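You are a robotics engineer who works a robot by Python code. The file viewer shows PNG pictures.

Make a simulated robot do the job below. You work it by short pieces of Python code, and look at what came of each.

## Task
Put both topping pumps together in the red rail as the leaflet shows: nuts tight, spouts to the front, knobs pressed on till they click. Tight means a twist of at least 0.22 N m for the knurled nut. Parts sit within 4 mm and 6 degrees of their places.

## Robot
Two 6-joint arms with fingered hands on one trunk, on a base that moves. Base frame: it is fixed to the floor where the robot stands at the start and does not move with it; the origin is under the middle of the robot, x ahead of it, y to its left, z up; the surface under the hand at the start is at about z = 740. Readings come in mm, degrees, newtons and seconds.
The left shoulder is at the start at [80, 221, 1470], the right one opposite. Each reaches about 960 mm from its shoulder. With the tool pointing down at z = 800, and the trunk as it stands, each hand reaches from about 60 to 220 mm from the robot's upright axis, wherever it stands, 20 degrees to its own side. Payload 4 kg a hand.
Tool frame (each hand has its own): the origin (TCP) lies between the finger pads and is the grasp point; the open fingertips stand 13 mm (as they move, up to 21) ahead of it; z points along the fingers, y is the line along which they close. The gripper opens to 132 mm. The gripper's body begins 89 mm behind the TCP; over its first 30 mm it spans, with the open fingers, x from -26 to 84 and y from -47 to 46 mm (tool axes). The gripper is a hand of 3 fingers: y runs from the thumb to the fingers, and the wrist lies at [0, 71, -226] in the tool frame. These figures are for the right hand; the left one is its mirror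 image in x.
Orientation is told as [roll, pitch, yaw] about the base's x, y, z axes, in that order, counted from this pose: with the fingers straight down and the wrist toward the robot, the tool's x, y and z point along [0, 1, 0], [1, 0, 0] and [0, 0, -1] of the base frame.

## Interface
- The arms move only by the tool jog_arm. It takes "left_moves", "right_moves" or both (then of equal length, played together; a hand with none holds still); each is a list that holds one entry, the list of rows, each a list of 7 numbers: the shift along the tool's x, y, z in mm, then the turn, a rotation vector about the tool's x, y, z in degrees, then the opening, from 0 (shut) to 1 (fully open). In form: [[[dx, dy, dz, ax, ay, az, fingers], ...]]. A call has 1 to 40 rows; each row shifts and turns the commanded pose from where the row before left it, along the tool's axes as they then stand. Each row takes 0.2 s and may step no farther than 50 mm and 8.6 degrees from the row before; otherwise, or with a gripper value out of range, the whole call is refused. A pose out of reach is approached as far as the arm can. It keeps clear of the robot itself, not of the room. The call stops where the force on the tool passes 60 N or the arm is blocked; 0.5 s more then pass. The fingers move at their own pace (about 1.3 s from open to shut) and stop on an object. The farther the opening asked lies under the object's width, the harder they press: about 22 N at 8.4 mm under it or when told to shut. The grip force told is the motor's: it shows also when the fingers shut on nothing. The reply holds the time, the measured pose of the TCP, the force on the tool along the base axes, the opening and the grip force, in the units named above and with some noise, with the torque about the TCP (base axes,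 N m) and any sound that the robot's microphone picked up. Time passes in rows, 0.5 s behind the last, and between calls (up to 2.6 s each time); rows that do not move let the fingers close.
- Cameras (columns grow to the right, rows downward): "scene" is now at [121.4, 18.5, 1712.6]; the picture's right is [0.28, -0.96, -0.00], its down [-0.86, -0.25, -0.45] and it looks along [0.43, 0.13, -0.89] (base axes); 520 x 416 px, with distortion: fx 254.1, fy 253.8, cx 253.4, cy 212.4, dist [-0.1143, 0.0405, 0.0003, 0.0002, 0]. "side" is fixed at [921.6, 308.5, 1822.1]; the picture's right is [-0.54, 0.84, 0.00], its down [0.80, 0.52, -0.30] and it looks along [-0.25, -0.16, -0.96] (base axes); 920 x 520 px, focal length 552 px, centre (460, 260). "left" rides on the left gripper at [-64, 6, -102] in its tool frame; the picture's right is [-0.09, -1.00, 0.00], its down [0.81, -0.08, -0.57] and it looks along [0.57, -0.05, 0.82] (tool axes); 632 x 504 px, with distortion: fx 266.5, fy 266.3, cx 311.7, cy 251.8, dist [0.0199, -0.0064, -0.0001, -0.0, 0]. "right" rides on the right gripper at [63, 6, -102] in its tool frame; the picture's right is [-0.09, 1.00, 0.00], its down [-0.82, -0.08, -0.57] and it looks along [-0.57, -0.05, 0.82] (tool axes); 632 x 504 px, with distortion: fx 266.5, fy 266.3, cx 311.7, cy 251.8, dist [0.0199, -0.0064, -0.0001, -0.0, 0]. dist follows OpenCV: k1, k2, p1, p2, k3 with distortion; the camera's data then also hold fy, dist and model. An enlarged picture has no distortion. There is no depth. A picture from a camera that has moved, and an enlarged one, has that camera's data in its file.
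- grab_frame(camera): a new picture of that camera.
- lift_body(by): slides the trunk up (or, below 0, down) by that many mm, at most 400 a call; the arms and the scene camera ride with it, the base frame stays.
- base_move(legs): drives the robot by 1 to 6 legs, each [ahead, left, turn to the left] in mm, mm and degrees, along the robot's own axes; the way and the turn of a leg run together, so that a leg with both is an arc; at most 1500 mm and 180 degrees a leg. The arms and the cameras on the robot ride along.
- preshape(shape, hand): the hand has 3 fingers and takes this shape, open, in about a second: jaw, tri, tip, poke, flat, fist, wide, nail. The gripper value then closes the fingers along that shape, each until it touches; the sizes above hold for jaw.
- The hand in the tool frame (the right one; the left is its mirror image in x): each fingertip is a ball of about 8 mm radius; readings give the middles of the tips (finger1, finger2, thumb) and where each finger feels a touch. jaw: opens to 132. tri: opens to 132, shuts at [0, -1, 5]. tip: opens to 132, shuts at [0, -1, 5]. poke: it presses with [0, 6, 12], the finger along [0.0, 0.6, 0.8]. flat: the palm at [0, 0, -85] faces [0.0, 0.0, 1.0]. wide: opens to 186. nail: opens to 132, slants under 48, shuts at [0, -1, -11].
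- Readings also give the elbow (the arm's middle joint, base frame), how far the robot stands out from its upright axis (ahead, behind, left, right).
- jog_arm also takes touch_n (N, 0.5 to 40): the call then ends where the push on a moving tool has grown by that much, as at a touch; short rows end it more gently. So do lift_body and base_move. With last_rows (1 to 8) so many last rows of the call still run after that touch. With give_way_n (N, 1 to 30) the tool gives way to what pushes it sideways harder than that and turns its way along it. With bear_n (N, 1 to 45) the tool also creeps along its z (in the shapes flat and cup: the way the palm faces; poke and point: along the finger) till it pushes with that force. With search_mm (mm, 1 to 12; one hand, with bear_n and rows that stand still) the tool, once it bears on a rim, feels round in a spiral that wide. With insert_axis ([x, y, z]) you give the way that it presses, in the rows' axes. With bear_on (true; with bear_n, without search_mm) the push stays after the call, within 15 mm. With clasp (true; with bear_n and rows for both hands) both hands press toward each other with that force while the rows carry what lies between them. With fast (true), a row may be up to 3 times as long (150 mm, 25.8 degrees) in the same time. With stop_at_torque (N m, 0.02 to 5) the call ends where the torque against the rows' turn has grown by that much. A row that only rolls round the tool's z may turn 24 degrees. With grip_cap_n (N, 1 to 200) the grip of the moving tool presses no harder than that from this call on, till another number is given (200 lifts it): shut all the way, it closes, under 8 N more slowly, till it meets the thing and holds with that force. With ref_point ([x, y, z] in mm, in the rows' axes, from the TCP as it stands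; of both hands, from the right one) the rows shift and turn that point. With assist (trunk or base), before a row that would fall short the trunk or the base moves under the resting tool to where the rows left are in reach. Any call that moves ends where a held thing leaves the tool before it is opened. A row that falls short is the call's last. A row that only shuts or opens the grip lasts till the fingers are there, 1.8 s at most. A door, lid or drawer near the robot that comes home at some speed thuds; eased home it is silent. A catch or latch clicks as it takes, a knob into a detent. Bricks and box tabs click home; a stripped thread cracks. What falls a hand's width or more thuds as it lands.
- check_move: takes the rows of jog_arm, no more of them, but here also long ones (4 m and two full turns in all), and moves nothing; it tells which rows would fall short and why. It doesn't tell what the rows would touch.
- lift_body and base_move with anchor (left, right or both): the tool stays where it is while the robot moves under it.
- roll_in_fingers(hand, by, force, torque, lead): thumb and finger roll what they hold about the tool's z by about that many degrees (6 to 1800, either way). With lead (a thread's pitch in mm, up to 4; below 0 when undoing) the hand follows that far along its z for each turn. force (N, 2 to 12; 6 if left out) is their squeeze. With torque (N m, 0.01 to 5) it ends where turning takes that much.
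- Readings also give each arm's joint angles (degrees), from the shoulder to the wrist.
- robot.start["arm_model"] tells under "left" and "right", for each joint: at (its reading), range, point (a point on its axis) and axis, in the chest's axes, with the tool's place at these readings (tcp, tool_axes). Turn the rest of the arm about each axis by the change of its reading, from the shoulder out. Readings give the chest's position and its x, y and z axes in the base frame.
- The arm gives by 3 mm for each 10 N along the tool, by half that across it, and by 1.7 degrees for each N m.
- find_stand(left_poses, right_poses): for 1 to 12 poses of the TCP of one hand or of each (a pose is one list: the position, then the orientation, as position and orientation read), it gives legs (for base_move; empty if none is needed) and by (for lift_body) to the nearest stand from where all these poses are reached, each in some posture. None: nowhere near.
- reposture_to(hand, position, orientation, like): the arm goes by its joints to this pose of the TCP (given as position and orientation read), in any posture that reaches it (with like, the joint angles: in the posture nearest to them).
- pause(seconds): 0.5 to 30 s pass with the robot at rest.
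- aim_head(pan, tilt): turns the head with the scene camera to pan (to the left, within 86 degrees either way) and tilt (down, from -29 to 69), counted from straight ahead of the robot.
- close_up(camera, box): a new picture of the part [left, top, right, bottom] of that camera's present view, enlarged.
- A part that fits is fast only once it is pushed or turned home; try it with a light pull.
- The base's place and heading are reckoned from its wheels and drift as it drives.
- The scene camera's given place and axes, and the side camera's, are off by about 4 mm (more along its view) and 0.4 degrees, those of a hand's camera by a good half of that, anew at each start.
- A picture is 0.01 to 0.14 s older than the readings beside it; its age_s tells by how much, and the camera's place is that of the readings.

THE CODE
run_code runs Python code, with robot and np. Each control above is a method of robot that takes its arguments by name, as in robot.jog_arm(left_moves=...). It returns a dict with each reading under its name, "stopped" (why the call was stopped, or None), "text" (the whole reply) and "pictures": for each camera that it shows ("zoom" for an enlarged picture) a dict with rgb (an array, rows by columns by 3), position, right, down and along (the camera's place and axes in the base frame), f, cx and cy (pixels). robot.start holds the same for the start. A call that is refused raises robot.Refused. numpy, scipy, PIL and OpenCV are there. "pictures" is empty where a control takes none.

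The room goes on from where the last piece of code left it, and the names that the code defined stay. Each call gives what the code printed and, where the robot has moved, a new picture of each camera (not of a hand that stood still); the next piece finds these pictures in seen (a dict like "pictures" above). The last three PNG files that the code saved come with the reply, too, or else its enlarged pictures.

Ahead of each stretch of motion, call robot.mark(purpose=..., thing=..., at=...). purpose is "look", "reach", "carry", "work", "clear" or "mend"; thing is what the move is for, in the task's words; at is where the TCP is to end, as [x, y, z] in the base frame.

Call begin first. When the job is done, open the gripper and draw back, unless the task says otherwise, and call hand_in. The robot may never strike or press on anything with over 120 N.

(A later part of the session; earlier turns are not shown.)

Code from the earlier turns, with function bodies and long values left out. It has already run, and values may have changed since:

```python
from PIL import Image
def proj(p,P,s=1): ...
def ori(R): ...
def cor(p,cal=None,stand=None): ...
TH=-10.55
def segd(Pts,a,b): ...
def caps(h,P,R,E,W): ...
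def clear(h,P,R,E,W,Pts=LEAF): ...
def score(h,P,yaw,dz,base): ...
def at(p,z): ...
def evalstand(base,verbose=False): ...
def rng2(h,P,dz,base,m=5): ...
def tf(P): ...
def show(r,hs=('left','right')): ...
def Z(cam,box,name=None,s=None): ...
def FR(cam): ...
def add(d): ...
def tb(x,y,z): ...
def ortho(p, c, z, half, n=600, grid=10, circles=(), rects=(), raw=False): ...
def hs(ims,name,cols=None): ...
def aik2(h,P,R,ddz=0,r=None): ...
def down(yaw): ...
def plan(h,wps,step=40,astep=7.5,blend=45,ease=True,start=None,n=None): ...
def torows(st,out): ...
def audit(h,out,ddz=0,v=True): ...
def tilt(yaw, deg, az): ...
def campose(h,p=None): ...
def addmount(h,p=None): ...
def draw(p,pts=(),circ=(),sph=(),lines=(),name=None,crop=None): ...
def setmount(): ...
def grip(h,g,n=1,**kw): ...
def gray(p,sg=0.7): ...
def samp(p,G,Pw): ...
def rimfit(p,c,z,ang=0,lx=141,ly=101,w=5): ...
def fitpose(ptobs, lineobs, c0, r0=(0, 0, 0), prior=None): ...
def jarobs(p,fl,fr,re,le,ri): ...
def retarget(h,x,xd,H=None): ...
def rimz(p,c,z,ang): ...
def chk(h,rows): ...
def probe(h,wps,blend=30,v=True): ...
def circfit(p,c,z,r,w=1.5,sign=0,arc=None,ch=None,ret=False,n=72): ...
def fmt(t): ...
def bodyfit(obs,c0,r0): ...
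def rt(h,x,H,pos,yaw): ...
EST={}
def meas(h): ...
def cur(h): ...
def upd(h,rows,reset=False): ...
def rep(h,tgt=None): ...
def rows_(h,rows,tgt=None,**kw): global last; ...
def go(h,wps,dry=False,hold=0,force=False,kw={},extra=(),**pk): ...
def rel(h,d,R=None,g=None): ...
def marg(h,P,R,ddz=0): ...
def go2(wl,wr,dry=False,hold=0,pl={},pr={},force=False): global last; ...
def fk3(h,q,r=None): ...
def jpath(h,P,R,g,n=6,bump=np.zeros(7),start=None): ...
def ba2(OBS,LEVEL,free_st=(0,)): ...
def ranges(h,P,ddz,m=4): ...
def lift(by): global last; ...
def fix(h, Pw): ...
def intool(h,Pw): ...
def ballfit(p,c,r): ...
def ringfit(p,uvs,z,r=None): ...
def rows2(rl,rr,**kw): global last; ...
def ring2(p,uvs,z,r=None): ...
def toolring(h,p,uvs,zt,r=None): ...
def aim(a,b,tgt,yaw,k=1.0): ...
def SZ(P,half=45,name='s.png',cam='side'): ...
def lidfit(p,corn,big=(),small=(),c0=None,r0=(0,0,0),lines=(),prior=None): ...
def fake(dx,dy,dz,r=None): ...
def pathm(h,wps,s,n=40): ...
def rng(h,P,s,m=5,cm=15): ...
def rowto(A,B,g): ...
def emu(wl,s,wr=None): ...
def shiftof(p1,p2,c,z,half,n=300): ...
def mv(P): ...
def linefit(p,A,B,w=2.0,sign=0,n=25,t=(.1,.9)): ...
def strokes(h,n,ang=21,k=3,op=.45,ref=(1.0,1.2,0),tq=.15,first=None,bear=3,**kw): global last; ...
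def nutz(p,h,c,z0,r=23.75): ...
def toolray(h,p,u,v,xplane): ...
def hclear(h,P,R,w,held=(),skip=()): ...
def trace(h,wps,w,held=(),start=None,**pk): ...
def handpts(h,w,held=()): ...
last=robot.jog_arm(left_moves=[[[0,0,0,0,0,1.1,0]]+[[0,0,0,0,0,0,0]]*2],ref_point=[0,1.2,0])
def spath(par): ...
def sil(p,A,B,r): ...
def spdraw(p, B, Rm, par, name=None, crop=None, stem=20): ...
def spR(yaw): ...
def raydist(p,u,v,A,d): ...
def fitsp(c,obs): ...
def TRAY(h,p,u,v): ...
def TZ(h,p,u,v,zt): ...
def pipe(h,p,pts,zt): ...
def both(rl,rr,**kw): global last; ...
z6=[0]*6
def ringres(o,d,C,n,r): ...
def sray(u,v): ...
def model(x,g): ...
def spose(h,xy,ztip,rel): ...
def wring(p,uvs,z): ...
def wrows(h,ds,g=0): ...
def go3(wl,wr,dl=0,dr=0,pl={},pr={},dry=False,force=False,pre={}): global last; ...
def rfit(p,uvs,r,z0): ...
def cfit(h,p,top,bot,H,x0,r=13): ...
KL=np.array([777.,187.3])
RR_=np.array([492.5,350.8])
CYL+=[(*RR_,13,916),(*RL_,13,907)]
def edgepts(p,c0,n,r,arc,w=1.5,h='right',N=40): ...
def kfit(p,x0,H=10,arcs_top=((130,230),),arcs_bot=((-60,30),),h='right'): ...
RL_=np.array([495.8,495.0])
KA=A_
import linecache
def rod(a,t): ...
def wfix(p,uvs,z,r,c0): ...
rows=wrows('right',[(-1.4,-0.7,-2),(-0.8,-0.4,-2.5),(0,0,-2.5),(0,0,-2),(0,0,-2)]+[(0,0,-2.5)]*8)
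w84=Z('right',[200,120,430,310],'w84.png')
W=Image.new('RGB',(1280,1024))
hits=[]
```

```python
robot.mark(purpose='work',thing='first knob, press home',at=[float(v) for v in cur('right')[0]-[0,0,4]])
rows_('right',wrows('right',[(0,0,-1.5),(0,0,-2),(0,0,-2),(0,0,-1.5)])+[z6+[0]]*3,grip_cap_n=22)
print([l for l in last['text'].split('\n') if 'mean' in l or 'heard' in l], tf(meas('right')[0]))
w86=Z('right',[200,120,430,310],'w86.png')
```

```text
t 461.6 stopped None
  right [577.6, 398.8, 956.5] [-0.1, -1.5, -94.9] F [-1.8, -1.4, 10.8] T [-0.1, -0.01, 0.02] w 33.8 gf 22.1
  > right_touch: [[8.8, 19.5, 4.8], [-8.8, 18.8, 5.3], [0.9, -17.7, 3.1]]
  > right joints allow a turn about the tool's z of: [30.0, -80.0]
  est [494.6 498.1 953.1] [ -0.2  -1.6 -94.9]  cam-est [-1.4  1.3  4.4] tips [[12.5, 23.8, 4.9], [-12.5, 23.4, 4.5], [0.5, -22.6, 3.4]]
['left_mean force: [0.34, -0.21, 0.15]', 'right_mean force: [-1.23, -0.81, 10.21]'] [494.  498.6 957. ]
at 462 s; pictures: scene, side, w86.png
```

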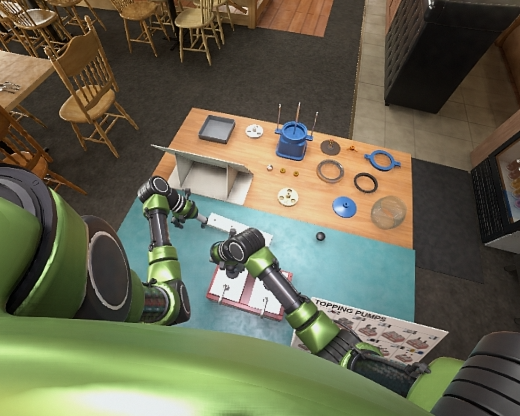

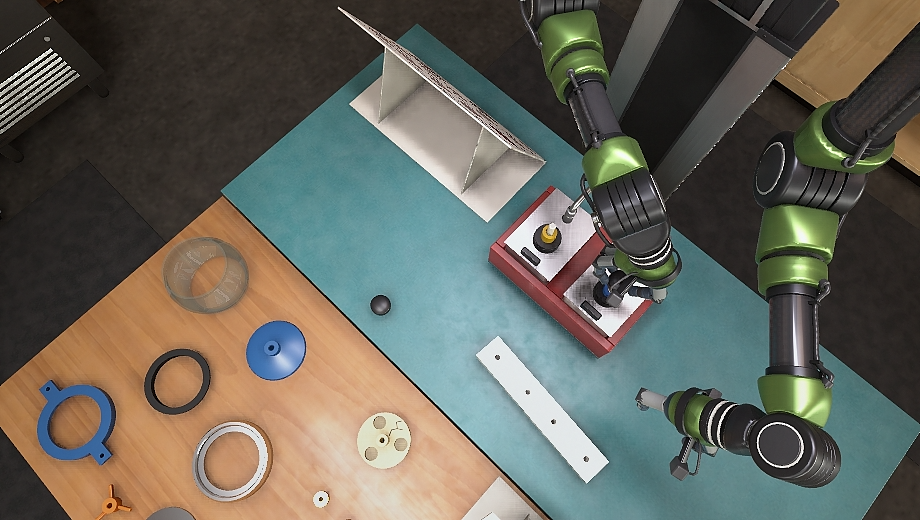

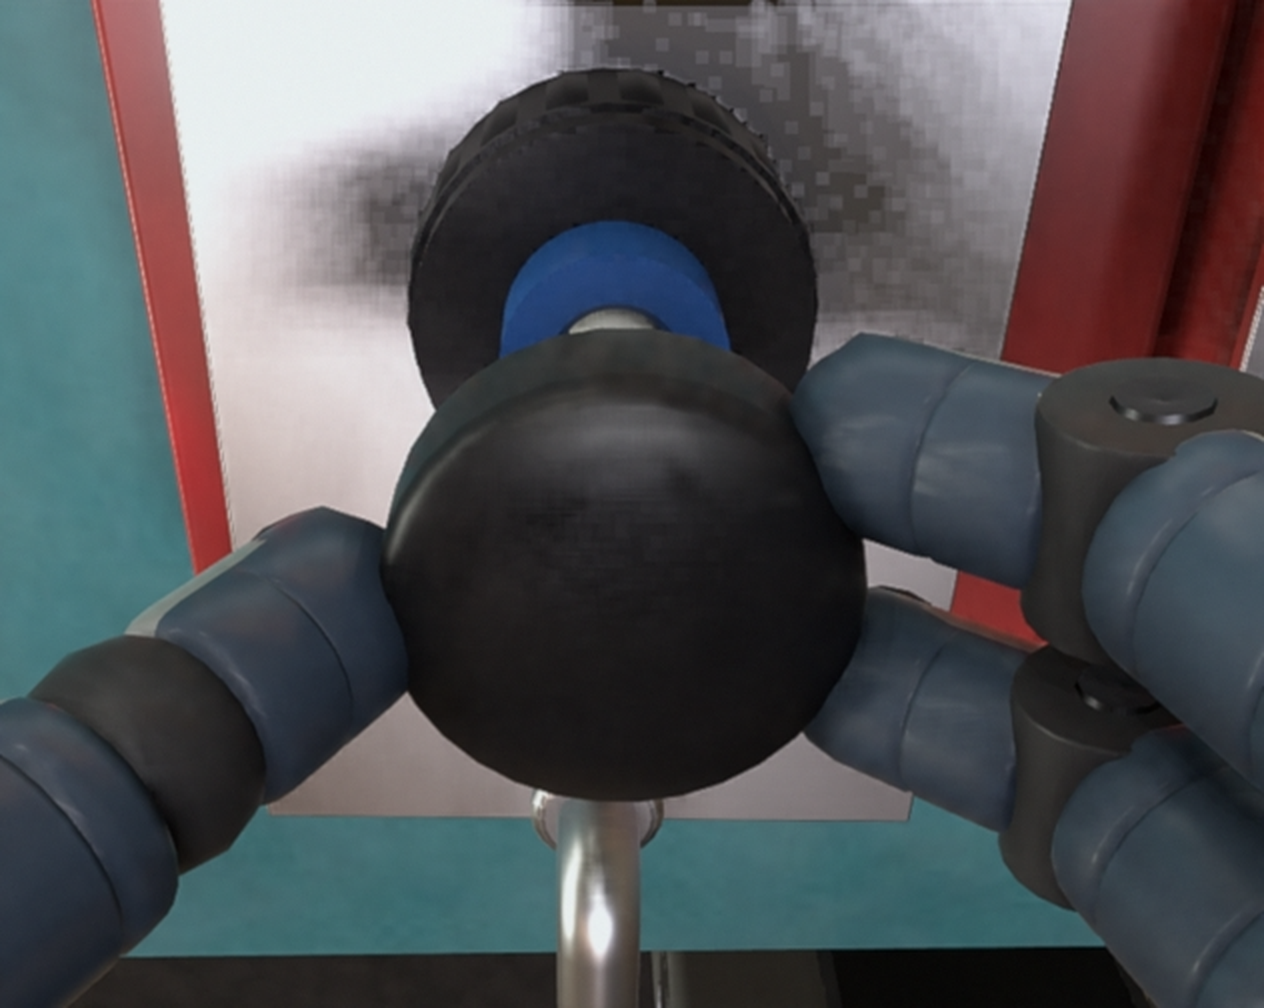

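```python
robot.mark(purpose='clear',thing='first knob',at=[float(v) for v in meas('right')[0]+[0,0,40]])
rows_('right',wrows('right',[(0,0,4.5)])+[z6+[0.45]])
EST['right']=meas('right')
CYL+=[(*RL_,20,964)]
P,R=cur('right')
wr=[(P+tb(0,0,42),down(TH-86),0.46),(tb(600,390,990),down(TH-96),0.47),(tb(*(KL+[-20,20]),880),down(TH-108),0.47),(tb(*(KL+[-0.5,0.5]),821),down(TH-108),0.46)]
trace('right',wr,58,blend=25,step=45)
if go('right',wr,dry=True,blend=25,step=45):
    robot.mark(purpose='reach',thing='second knob',at=[float(v) for v in tb(*KL,765)])
    go('right',wr,blend=25,step=45)
    w87=Z('right',[200,100,430,290],'w87.png'); s70=SZ(tb(*RL_,930),35,'s70.png')
```

```text
t 463.0 stopped None
  right [577.5, 398.3, 956.3] [-0.2, -1.6, -94.9] F [-0.8, 0.2, 0.4] T [-0.01, 0.01, -0.02] w 58.9 gf 0.2
  > right joints allow a turn about the tool's z of: [30.0, -80.0]
  est [494.4 498.1 957.3] [ -0.2  -1.6 -94.9]  cam-est [-1.1  0.7 -0.7] tips [[11.9, 37.2, 5.4], [-12.7, 37.9, 5.5], [0.6, -37.8, 3.7]]
[494. 498. 981.] -85 [-55.   0. 101.  26. -71. 138.] (10, 'cyl18')
[519. 473. 996.] -88 [-50.  -1. 105.  27. -74. 137.] (19, 'cyl18')
[549. 442. 994.] -91 [-43.  -1. 105.  28. -75. 134.] (35, 'cyl18')
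[580. 410. 992.] -94 [-37.  -1. 105.  30. -76. 131.] (73, 'cyl18')
[609. 379. 983.] -97 [-31.  -1. 103.  32. -77. 127.] (92, 'cyl1')
[636. 349. 965.] -99 [-25.   0.  99.  33. -76. 122.] (94, 'box3')
[662. 318. 947.] -101 [-20.   2.  94.  35. -75. 117.] (108, 'box1')
[688. 288. 929.] -103 [-15.   4.  88.  36. -74. 113.] (124, 'box1')
[714. 258. 910.] -105 [-10.   7.  81.  38. -73. 108.] (148, 'box0')
[740. 227. 892.] -107 [ -6.  11.  74.  39. -71. 103.] (174, 'box0')
[762. 203. 865.] -108 [ -2.  15.  62.  41. -68.  98.] (199, 'box0')
[772. 192. 835.] -108 [ -1.  20.  51.  43. -63.  91.] (211, 'box0')
[776. 188. 821.] -108 [ -1.  23.  44.  45. -60.  87.] (213, 'box0')
right 13 rows; joint margin 8.9 at 12; leaflet clearance 120 at 8; max dq 12; q end [ -1.  23.   0.  44.  45. -60.  87.]
right 13 rows; joint margin 8.9 at 12; leaflet clearance 120 at 8; max dq 12; q end [ -1.  23.   0.  44.  45. -60.  87.]
t 466.9 stopped None
  right [798.4, 42.3, 821.4] [0.0, -0.3, -118.4] F [-0.4, -0.6, 0.8] T [-0.03, 0.0, 0.04] w 60.8 gf 0.1
  > right joints allow a turn about the tool's z of: [60.0, -30.0]
  est [777.6 188.  821.6] [   0.    -0.2 -118.5] err [1.1 0.2 0.6] cam-est [1.5 0.4 0.7] tips [[11.9, 38.6, 4.9], [-12.1, 37.8, 6.3], [0.1, -40.4, 3.4]]
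at 467 s; pictures: scene, right, side, w87.png, s70.png
```

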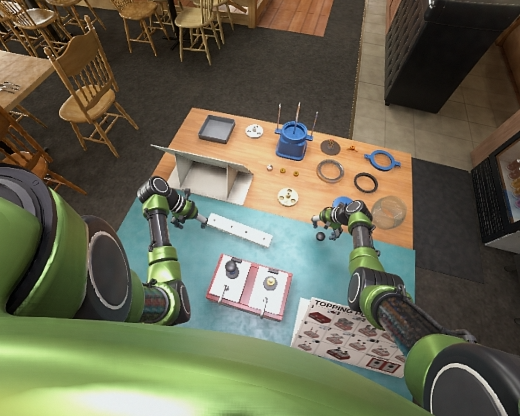

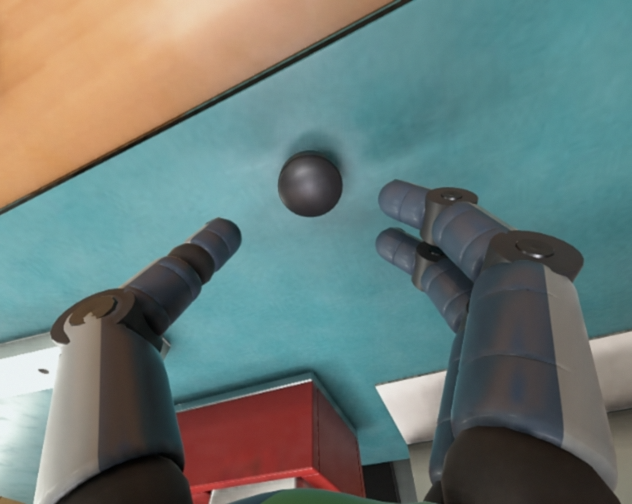

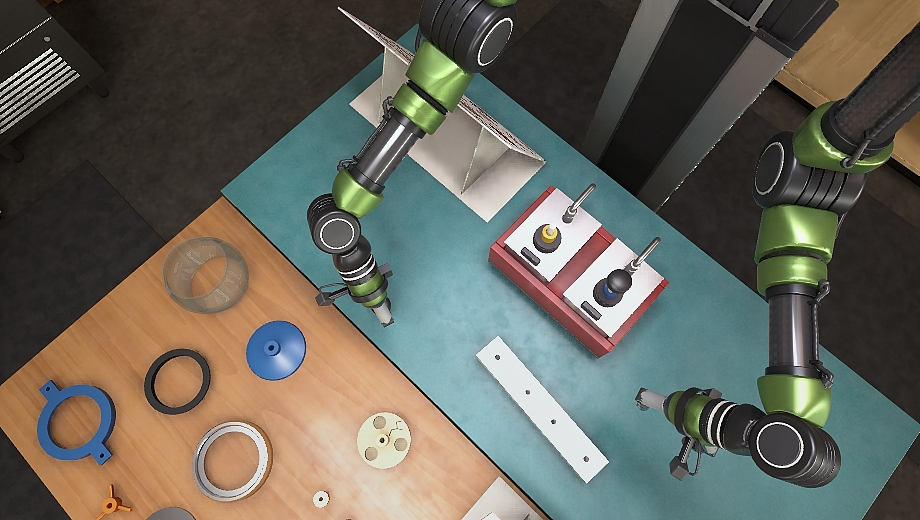

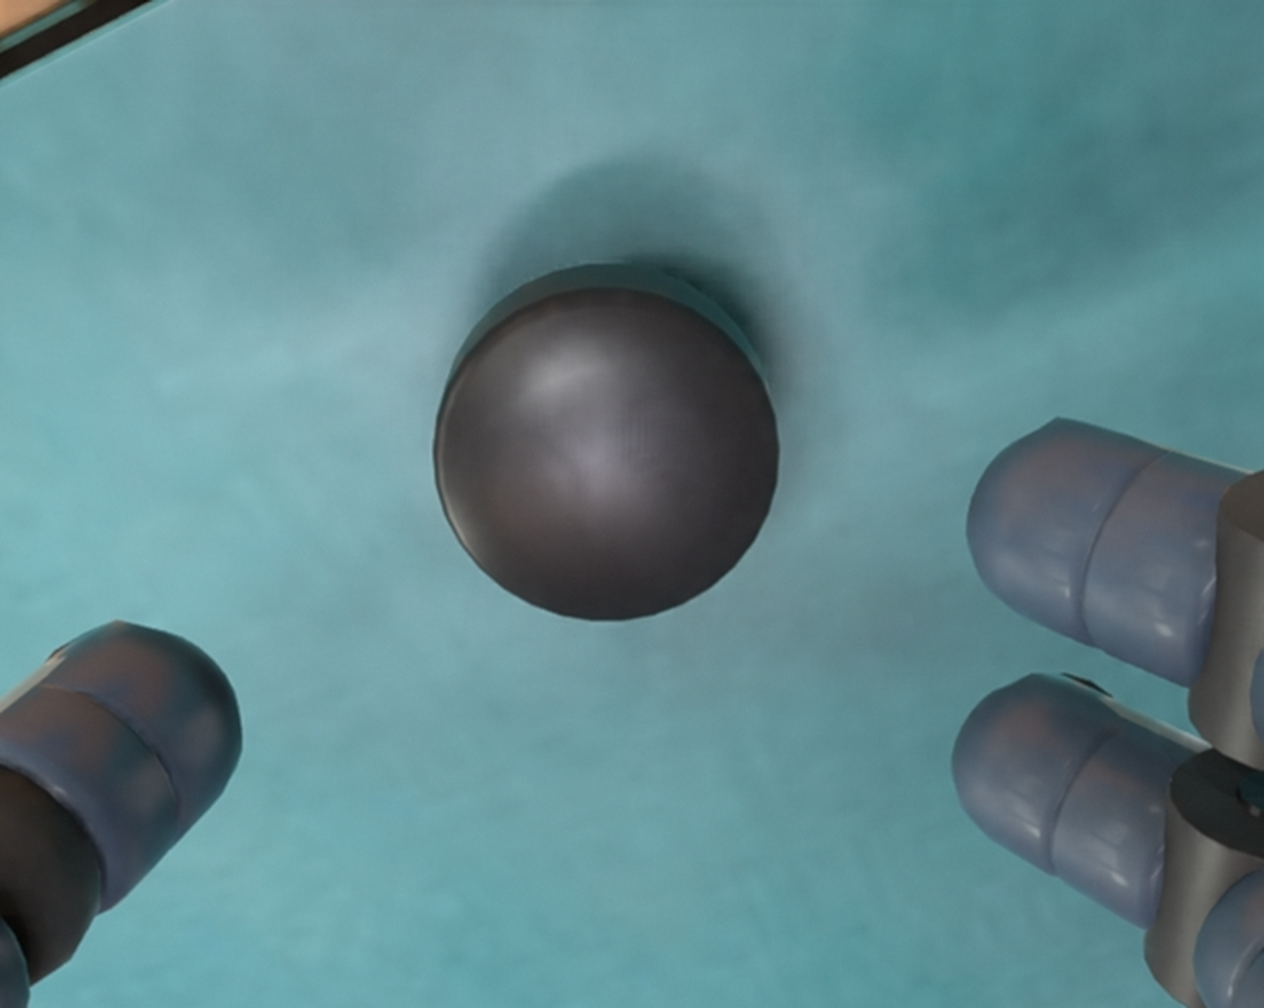

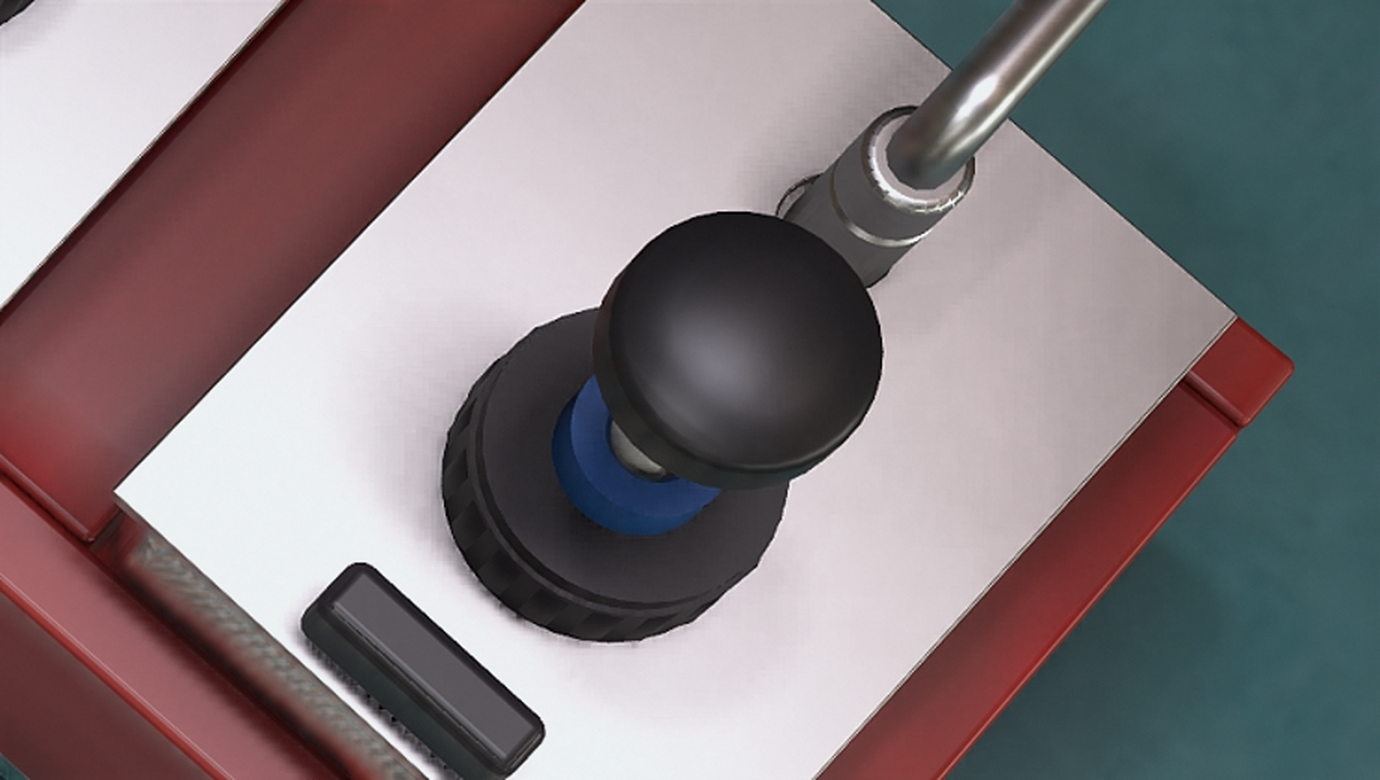

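```python
tp=[(433,452),(779,452),(607,621),(485,572),(730,572),(448,520),(765,520)]; bt=[(610,262),(520,288),(700,290),(470,335),(750,338)]
for zt in (55.5,57,58.5): print(toolring('right',w87,tp,zt),toolring('right',w87,bt,zt+10))
lift(-56.5)
w88=Z('right',[200,140,430,330],'w88.png')
kx0,_=kfit(w88,[-1.5,1.5,0.5,0,0],arcs_top=((95,265),),arcs_bot=((-65,65),))
```

```text
(array([-0.6,  0.5, 55.5]), np.float64(19.69)) (array([-0.6,  0.7, 65.5]), np.float64(19.94))
(array([-1.2,  0.4, 57. ]), np.float64(19.88)) (array([-1.1,  0.7, 67. ]), np.float64(20.12))
(array([-1.7,  0.3, 58.5]), np.float64(20.07)) (array([-1.7,  0.6, 68.5]), np.float64(20.3))
t 468.2 stopped None
  left [726.7, 564.8, 875.1] [0.0, 0.0, 89.3] F [0.5, 0.4, -0.6] T [0.0, 0.02, 0.01] w 64.3 gf 0.0
  right [799.3, 42.0, 766.8] [0.1, -0.3, -118.4] F [0.3, 0.6, 0.3] T [-0.01, 0.01, -0.02] w 60.8 gf 0.1
left [610.9 688.9 875.1] [ -0.2  -0.4 -54.7]
right [777.6 188.2 765.5] [ -0.    0.3 -55.9]
[-0.1  1.3  0.7 -4.2 -0.7] mouth [-1.9  1.  25.1] 0.08
at 468 s; pictures: scene, right, left, side, w88.png
```

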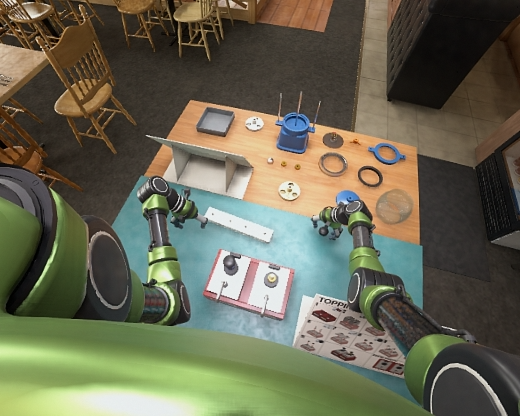

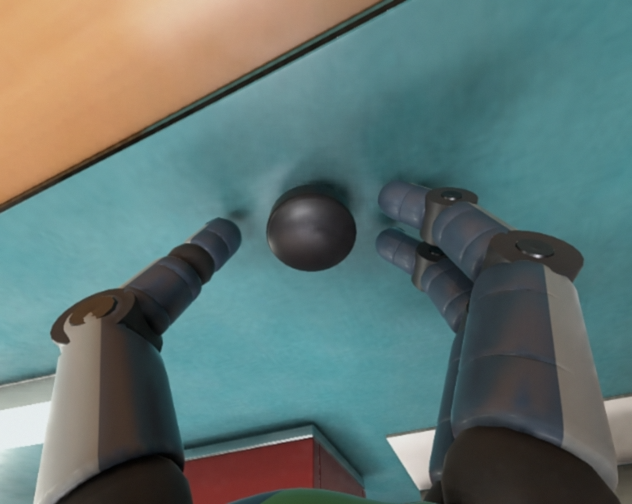

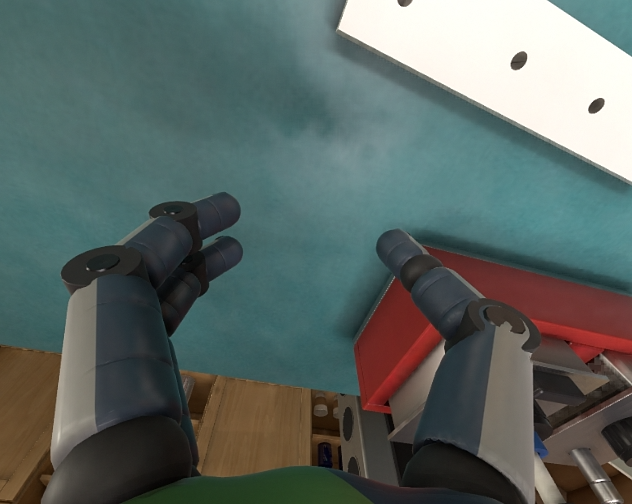

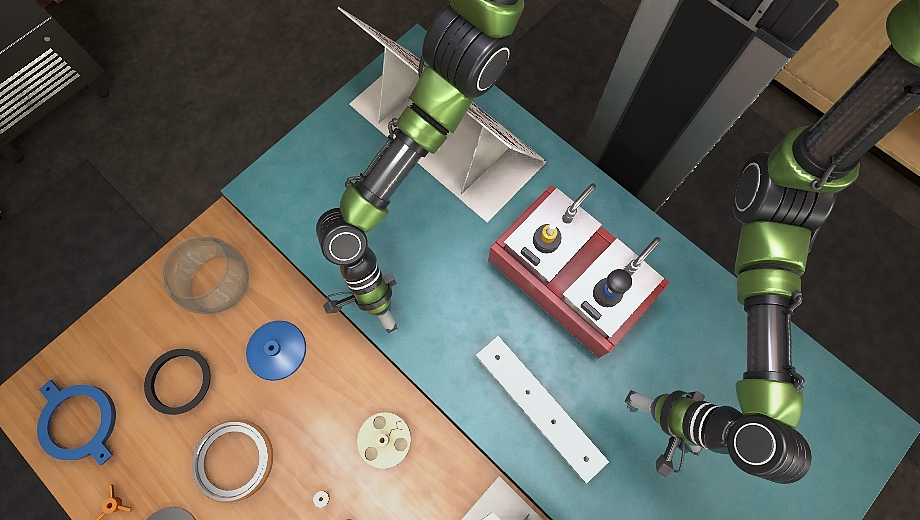

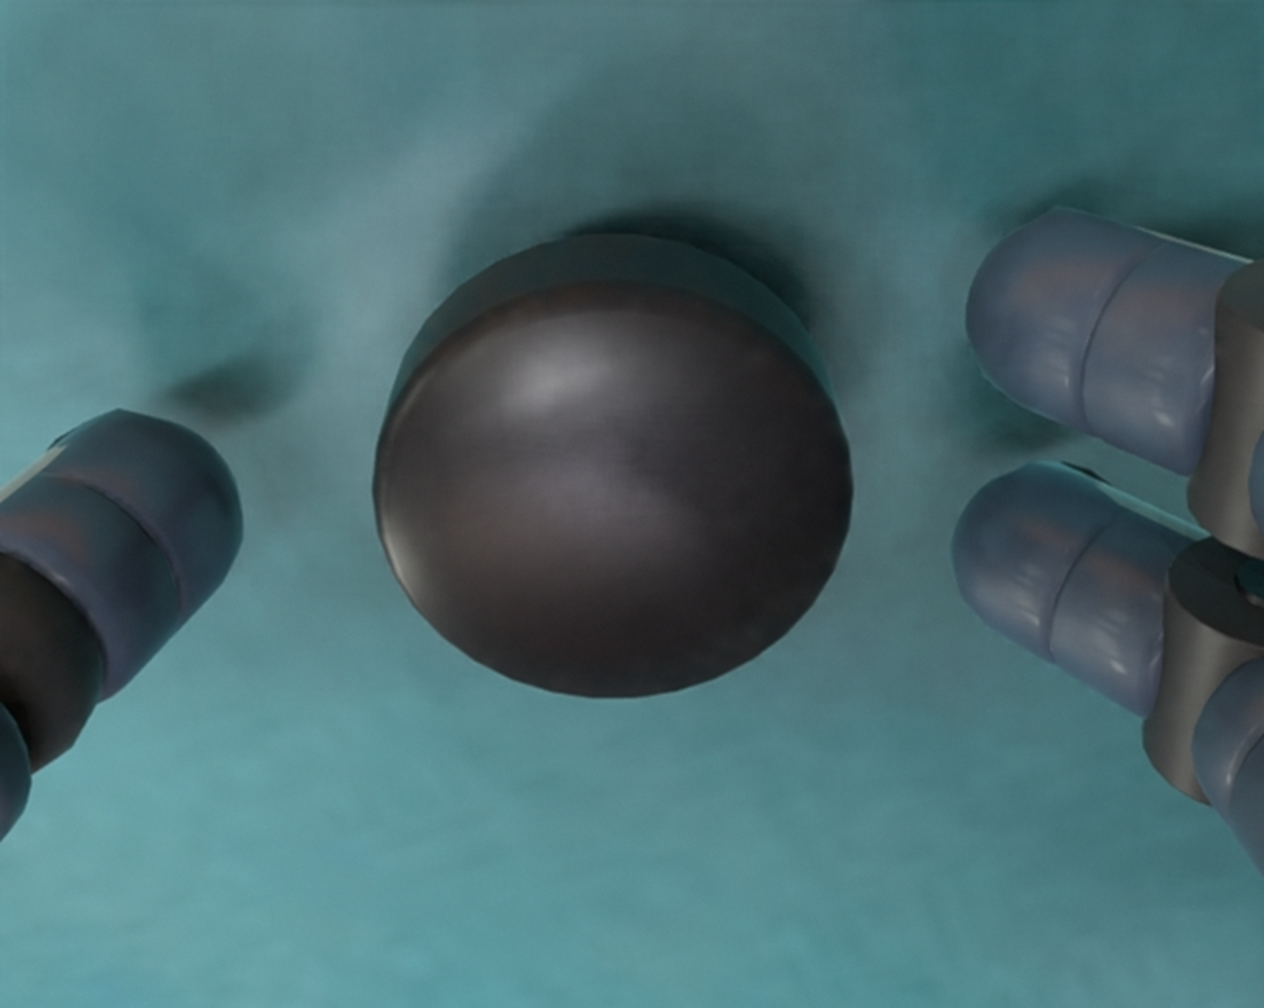

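```python
tp=[(373,482),(853,488),(612,698),(440,635),(785,638),(390,562),(836,565)]
for zt in (0.5,1.7,3): print(toolring('right',w88,tp,zt))
rows_('right',[[-0.9,0.1,1.2,0,0,0,0.37],z6+[0.33],z6+[0],z6+[0]],grip_cap_n=22)
assert all(t is not None for t in last['right_touch'])
robot.mark(purpose='carry',thing='second knob',at=[float(v) for v in tb(*RR_,957)])
rows_('right',wrows('right',[(0,0,4),(0,0,9),(0,0,12),(0,0,10)]))
w89=Z('right',[200,140,430,330],'w89.png')
kx,kn=kfit(w89,[0,2.2,0.4,0,0],**KA)
```

```text
(array([-1.2,  1.2,  0.5]), np.float64(19.76))
(array([-1.9,  1.2,  1.7]), np.float64(20.0))
(array([-2.7,  1.1,  3. ]), np.float64(20.26))
t 470.0 stopped None
  right [798.2, 43.3, 764.4] [0.0, -0.3, -118.4] F [1.2, -0.6, 0.2] T [0.01, -0.04, -0.01] w 33.4 gf 15.4
  > right_touch: [[9.8, 19.1, 5.0], [-7.6, 20.3, 4.5], [-0.6, -17.2, 4.1]]
  > right joints allow a turn about the tool's z of: [60.0, -30.0]
  est [776.9 188.6 764.1] [   0.1   -0.3 -118.4]  cam-est [ 0.7  0.9 -1. ] tips [[11.7, 26.4, 5.0], [-11.8, 23.5, 5.3], [0.2, -22.7, 3.1]]
t 471.4 stopped None
  right [796.8, 41.1, 799.7] [0.0, -0.3, -118.5] F [-0.6, 0.1, -0.2] T [-0.02, -0.02, 0.0] w 32.7 gf 20.6
  > right_touch: [[10.4, 18.6, 5.2], [-9.5, 19.5, 5.6], [0.3, -16.7, 3.7]]
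  > right joints allow a turn about the tool's z of: [60.0, -60.0]
  est [776.4 188.1 799.2] [   0.1   -0.3 -118.4]  cam-est [-1.4 -0.3  0.1] tips [[11.7, 23.5, 5.4], [-11.8, 23.5, 5.3], [0.2, -22.7, 3.1]]
[ 0.2  2.2 -1.3 -0.4 -1.5] mouth [-0.   1.6 23.2] 0.041
at 471 s; pictures: scene, right, side, w89.png
```

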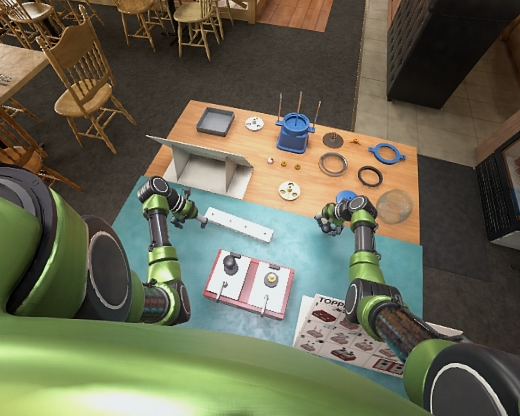

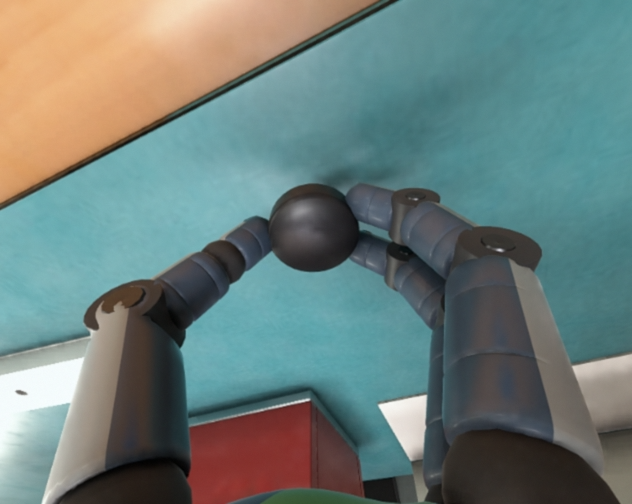

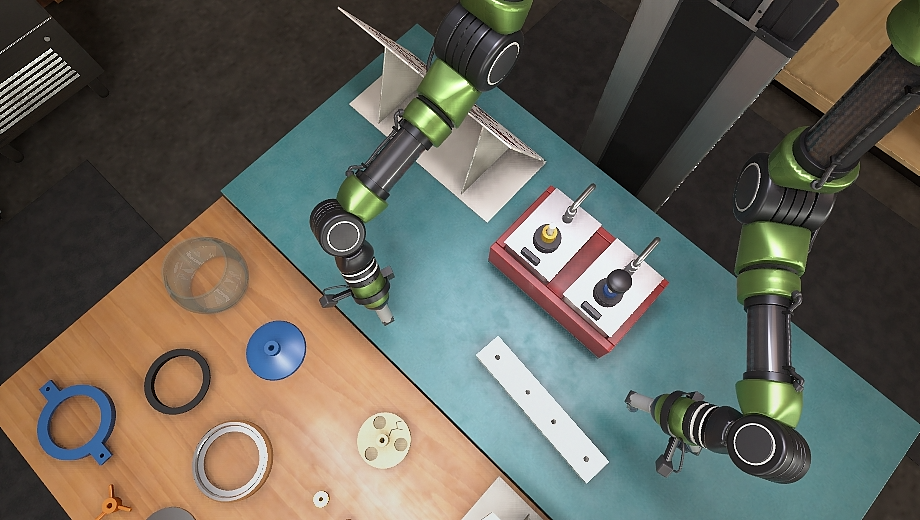

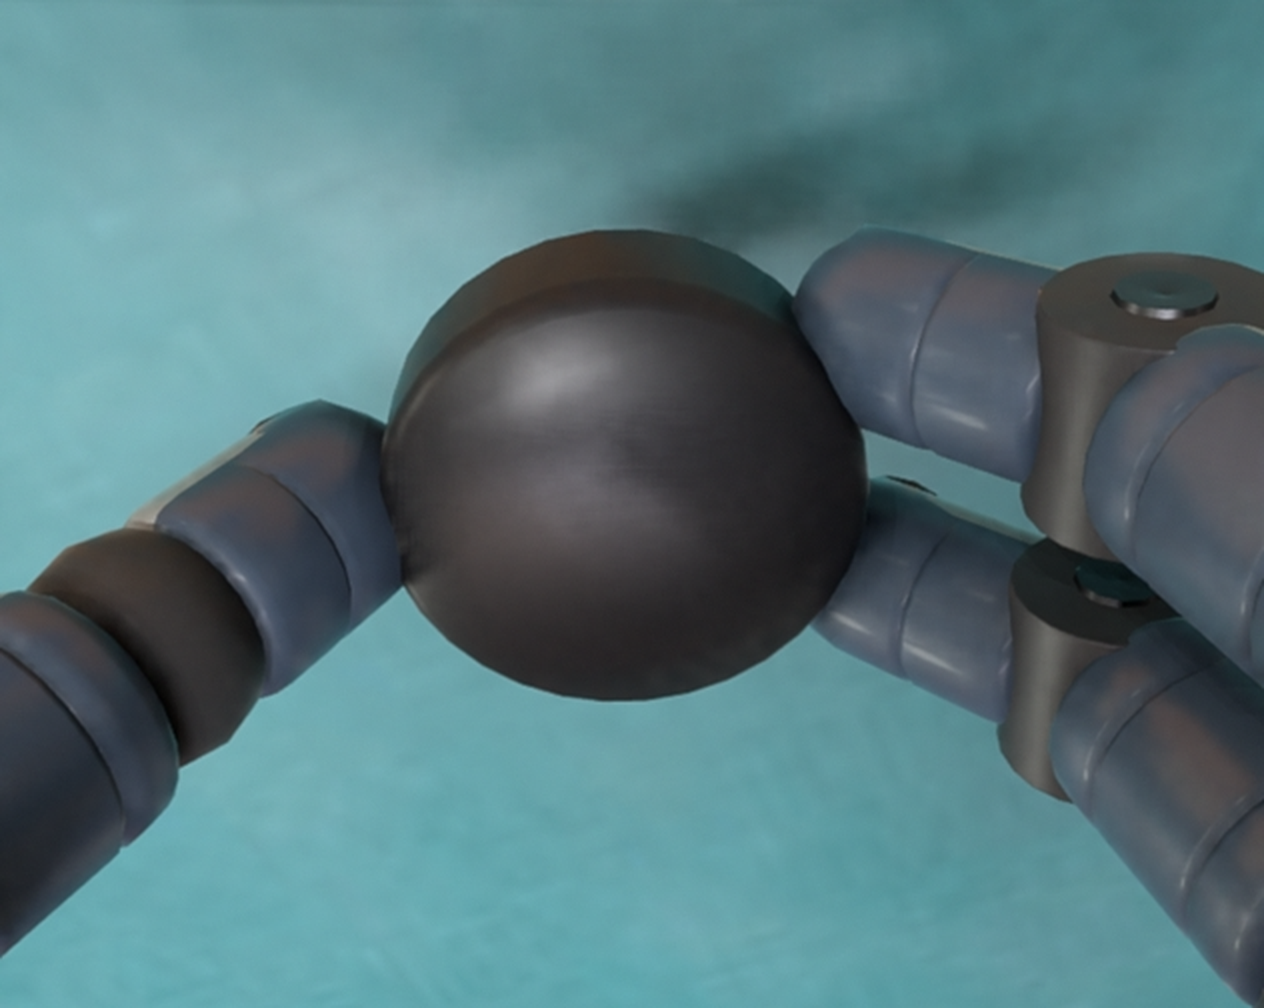

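```python
ka=np.array([0.1,2.2,-0.6]); kb=np.array([0.3,1.7,23.9])
RR_=np.array([492.3,351.1])
Pk,Rk=aim(ka,kb,tb(*(RR_+[-1.4,0.6]),950),TH-92); print(tf(Pk),ori(Rk))
wr=[(tb(755,200,870),down(TH-108)),(tb(600,300,980),down(TH-99)),(Pk+tb(12,-5,28),Rk),(Pk,Rk)]
trace('right',wr,34,[[0,2,6,21],[0,2,16,12]],blend=35,step=42)
if go('right',wr,blend=35,step=42,dry=True):
    go('right',wr,blend=35,step=42)
    w90=Z('right',[200,120,430,310],'w90.png'); s71=SZ(tb(*RR_,950),25,'s71.png')
    fl=FR('left'); uv=proj(cor(fl),np.array([tb(*RR_,947)]))[0]; print(uv)
```

```text
[490.9 353.9 973.9] [  -0.5   -1.2 -102.5]
[770. 192. 820.] -108 [ -1.  16.  63.  40. -70.  98.] (205, 'box0')
[757. 199. 856.] -108 [ -2.  12.  75.  39. -75. 103.] (190, 'box0')
[734. 214. 885.] -107 [ -4.   8.  85.  38. -79. 108.] (168, 'box0')
[706. 232. 905.] -105 [ -7.   4.  93.  37. -82. 111.] (143, 'box0')
[677. 250. 925.] -103 [-10.   1. 100.  36. -84. 115.] (120, 'box1')
[648. 269. 946.] -102 [-13.  -2. 107.  36. -86. 119.] (101, 'box1')
[620. 287. 966.] -100 [-17.  -5. 113.  35. -88. 122.] (90, 'box3')
[588. 306. 981.] -98 [-22.  -7. 119.  34. -89. 126.] (80, 'box3')
[554. 323. 990.] -96 [-27. -10. 123.  32. -89. 129.] (54, 'cyl1')
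[519. 341. 997.] -93 [-34. -12. 126.  31. -88. 133.] (32, 'cyl1')
[496. 352. 986.] -92 [-38. -15. 126.  29. -85. 134.] (15, 'cyl1')
[491. 354. 974.] -92 [-39. -16. 125.  29. -82. 134.] (3, 'cyl1')
right 12 rows; joint margin 21.0 at 10; leaflet clearance 77 at 2; max dq 11; q end [-39. -16.   0. 125.  29. -82. 134.]
right 12 rows; joint margin 21.0 at 10; leaflet clearance 77 at 2; max dq 11; q end [-39. -16.   0. 125.  29. -82. 134.]
t 474.3 stopped None
  right [546.9, 255.8, 973.7] [-0.5, -0.9, -102.7] F [-0.5, 0.0, -0.6] T [0.01, -0.01, -0.04] w 32.7 gf 22.0
  > right_touch: [[9.5, 20.4, 5.6], [-9.2, 20.3, 5.8], [-0.1, -16.8, 3.5]]
  > right joints allow a turn about the tool's z of: [30.0, -50.0]
  est [491.1 352.3 973.8] [  -0.5   -1.  -102.6] err [ 0.3 -1.6 -0. ] cam-est [ 0.5 -0.6  0.1] tips [[11.7, 23.5, 5.4], [-11.8, 23.5, 5.3], [0.3, -21.5, 3.1]]
[732.4 546.7]
at 474 s; pictures: scene, right, side, w90.png, s71.png
```

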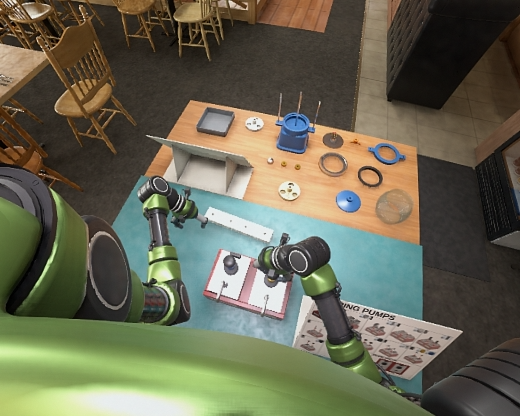

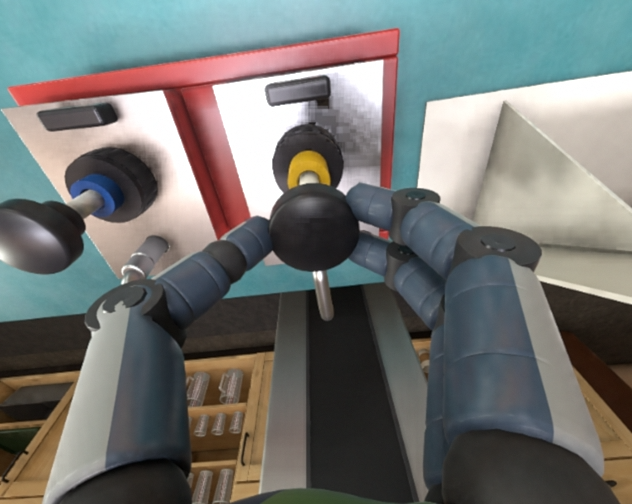

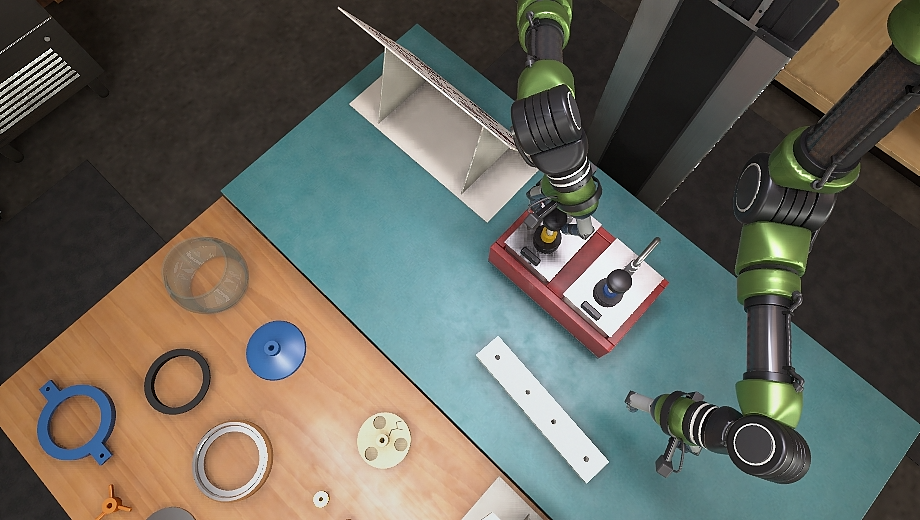

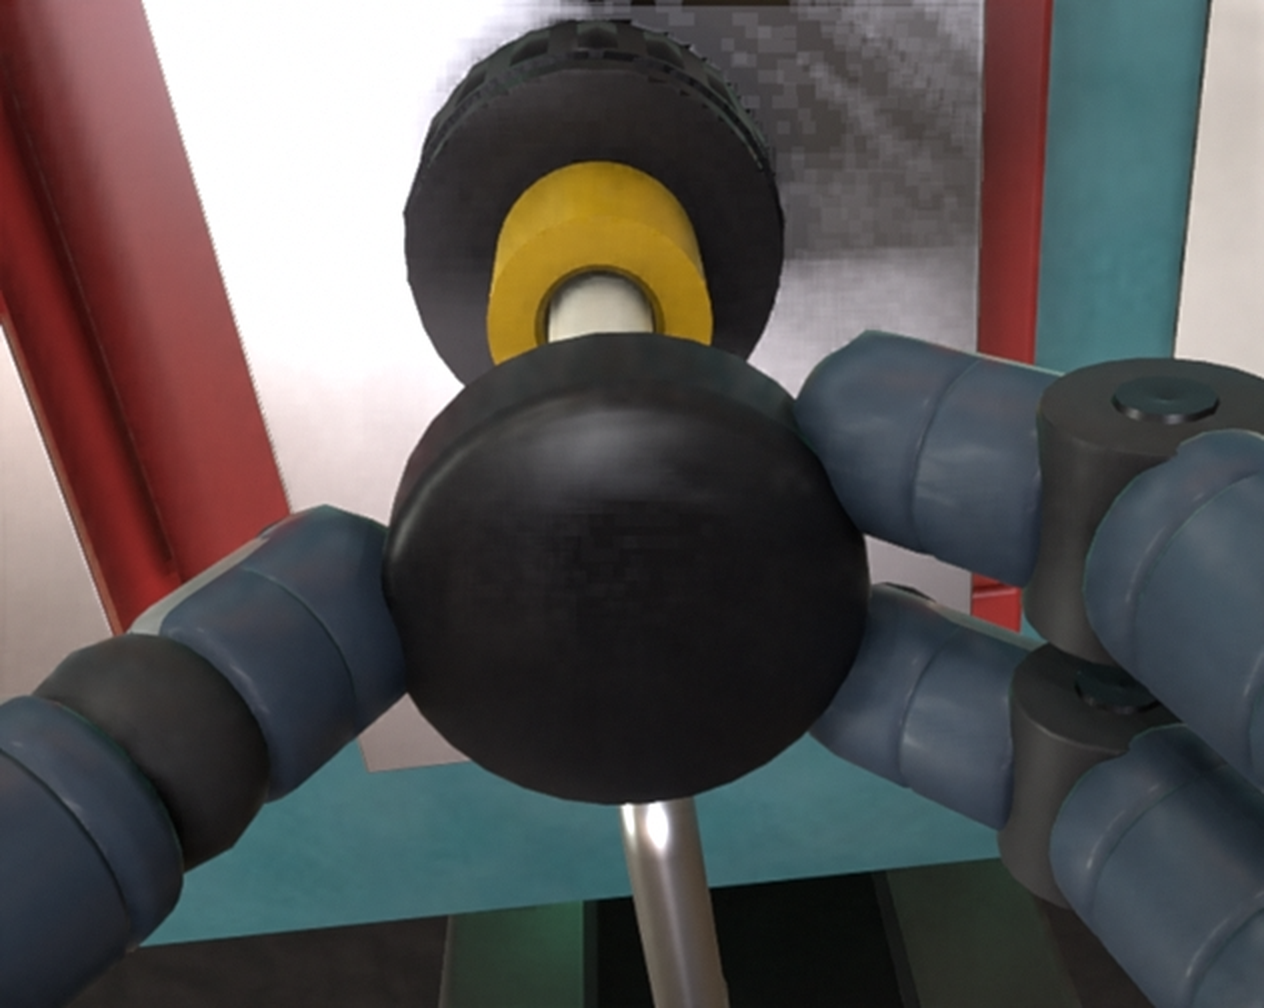

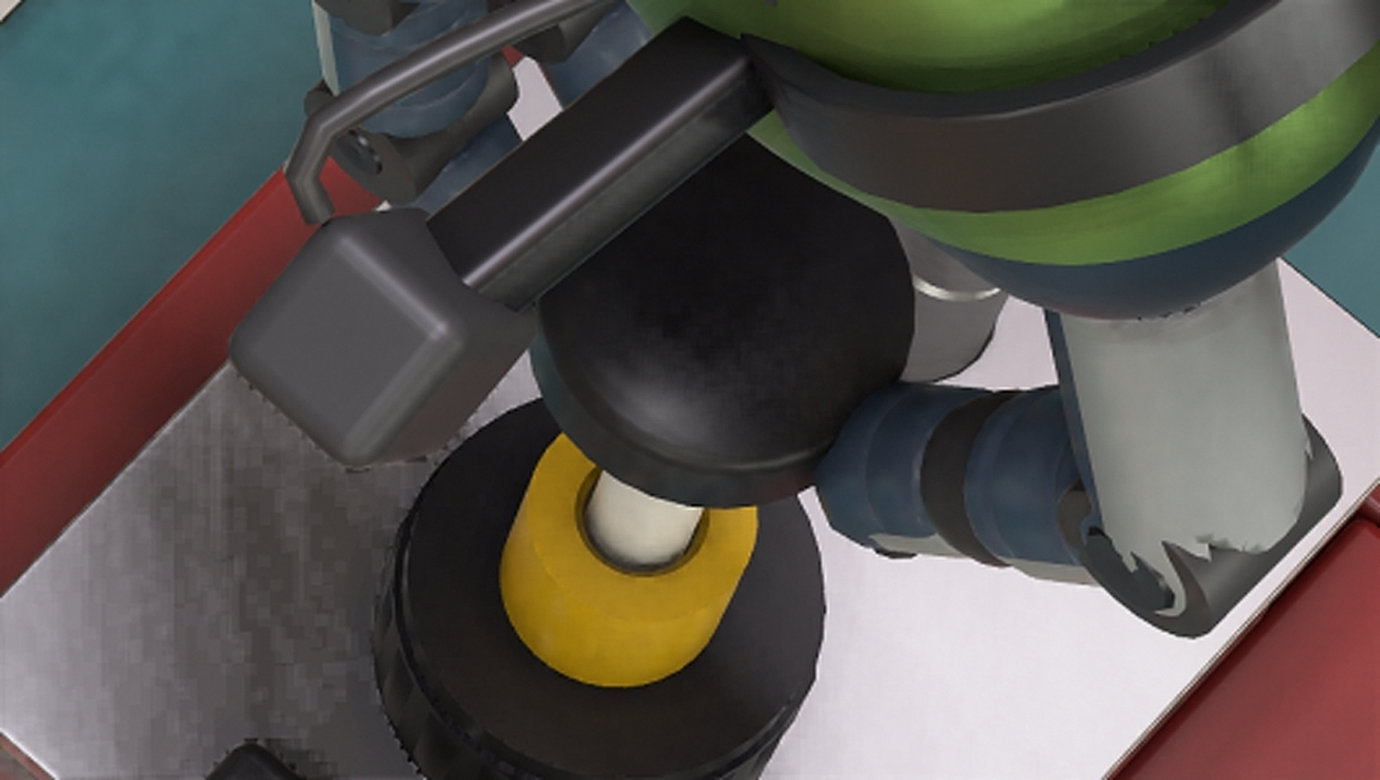

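```python
Pc_,Rc_=campose('right',w90); print('cam tcp',tf(Pc_))
kx,kn=kfit(w90,[0,2.2,-0.6,0,0],arcs_top=((125,165),(195,240)),arcs_bot=((-70,30),))
for zz in (914,915.5):
    print('collar',wring(w90,[(487,320),(713,320),(600,217),(518,250),(682,250),(496,362)],zz),'rod',wring(w90,[(548,322),(653,322),(600,274),(562,290),(639,290)],zz))
print('knob top',tf(Pc_+Rc_@ka),'mouth',tf(Pc_+Rc_@kb))
print('side knob bottom ring',wfix(s71,[(531,350),(545,405),(585,457),(650,495),(725,508),(795,496)],964.3,19.9,RR_),'top',wfix(s71,[(888,218),(910,270),(914,320),(903,375)],974.3,19.9,RR_))
print('side collar',wfix(s71,[(526,500),(540,565),(590,608),(650,620),(715,600),(757,535),(560,435)],915.5,13,RR_))
# same measure on the first knob's seated pictures, as a check of the bias
Pc2,Rc2=campose('right',w84); print('knob1 seated',tf(Pc2+Rc2@[0.1,2.0,0.3]),tf(Pc2+Rc2@[0.2,1.6,24.8]),'collar',wring(w84,[(492,350),(720,340),(608,251),(525,283),(688,283)],906))
print('side knob1',wfix(s70,[(742,211),(830,245),(882,350),(850,435),(660,235),(615,285)],957,19.9,RL_),wfix(s70,[(593,350),(615,420),(670,470),(745,488),(800,477)],947,19.9,RL_))
```

```text
cam tcp [491.7 351.7 973.9]
[ 0.3  2.2 -0.9 -1.4 -1. ] mouth [-0.3  1.8 23.6] 0.037
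collar [492.6 350.7  13. ] rod [493.1 350.6   6.1]
collar [493.2 350.6  12.9] rod [493.7 350.5   6. ]
knob top [491.7 349.5 974.5] mouth [491.7 349.6 950. ]
side knob bottom ring (array([491.3, 349.8]), array([-0.2,  0.2,  0.2, -0.1, -0.1,  0.1])) top (array([491.5, 349.7]), array([ 0.1, -0. , -0.1,  0.1]))
side collar (array([492.9, 350.9]), array([-0. ,  0.2, -0. , -0.2, -0.1,  0.1, -0.2]))
knob1 seated [494.9 496.4 957.2] [494.9 496.1 932.7] collar [495.  496.3  12.9]
side knob1 (array([496.1, 494.2]), array([-0. ,  0.2, -0. , -0. , -0.3,  0.3])) (array([495.7, 494.3]), array([ 0.1,  0.1, -0.1, -0.1,  0.2]))
at 474 s; pictures: none, as the robot has not moved
```

```python
robot.mark(purpose='work',thing='second knob, press on',at=[float(v) for v in tb(*RR_,956)])
rows=wrows('right',[(0.8,0.7,-2),(0.4,0.4,-2.5),(0,0,-2.5),(0,0,-2),(0,0,-2)]+[(0,0,-2.5)]*7)
rows_('right',rows,touch_n=6,grip_cap_n=22)
print([l for l in last['text'].split('\n') if 'heard' in l], tf(meas('right')[0]))
w91=Z('right',[200,120,430,310],'w91.png'); s72=SZ(tb(*RR_,940),25,'s72.png')
```

```text
t 477.0 stopped stopped in row 11 (right hand): the force on the tool changed by as much as was asked; the commanded pose now lies on the row's line, as far along as the tool got
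  right [550.5, 257.9, 956.2] [-0.6, -0.9, -102.7] F [0.2, -0.2, 2.1] T [-0.08, 0.01, -0.02] w 32.9 gf 21.8
  > right_touch: [[10.0, 18.1, 5.4], [-9.1, 19.1, 5.1], [0.0, -16.6, 3.9]]
  > right joints allow a turn about the tool's z of: [30.0, -50.0]
  > heard: snap
  > stopped in row 11 (right hand): the force on the tool changed by as much as was asked; the commanded pose now lies on the row's line, as far along as the tool got
  est [492.2 354.6 956.1] [  -0.6   -1.  -102.7]  cam-est [-1.8  0.2 -0.1] tips [[11.7, 23.5, 5.4], [-11.8, 23.5, 5.3], [-0.1, -23.5, 3.2]]
['heard: snap'] [492.2 354.6 956.1]
at 477 s; pictures: scene, right, side, w91.png, s72.png
```

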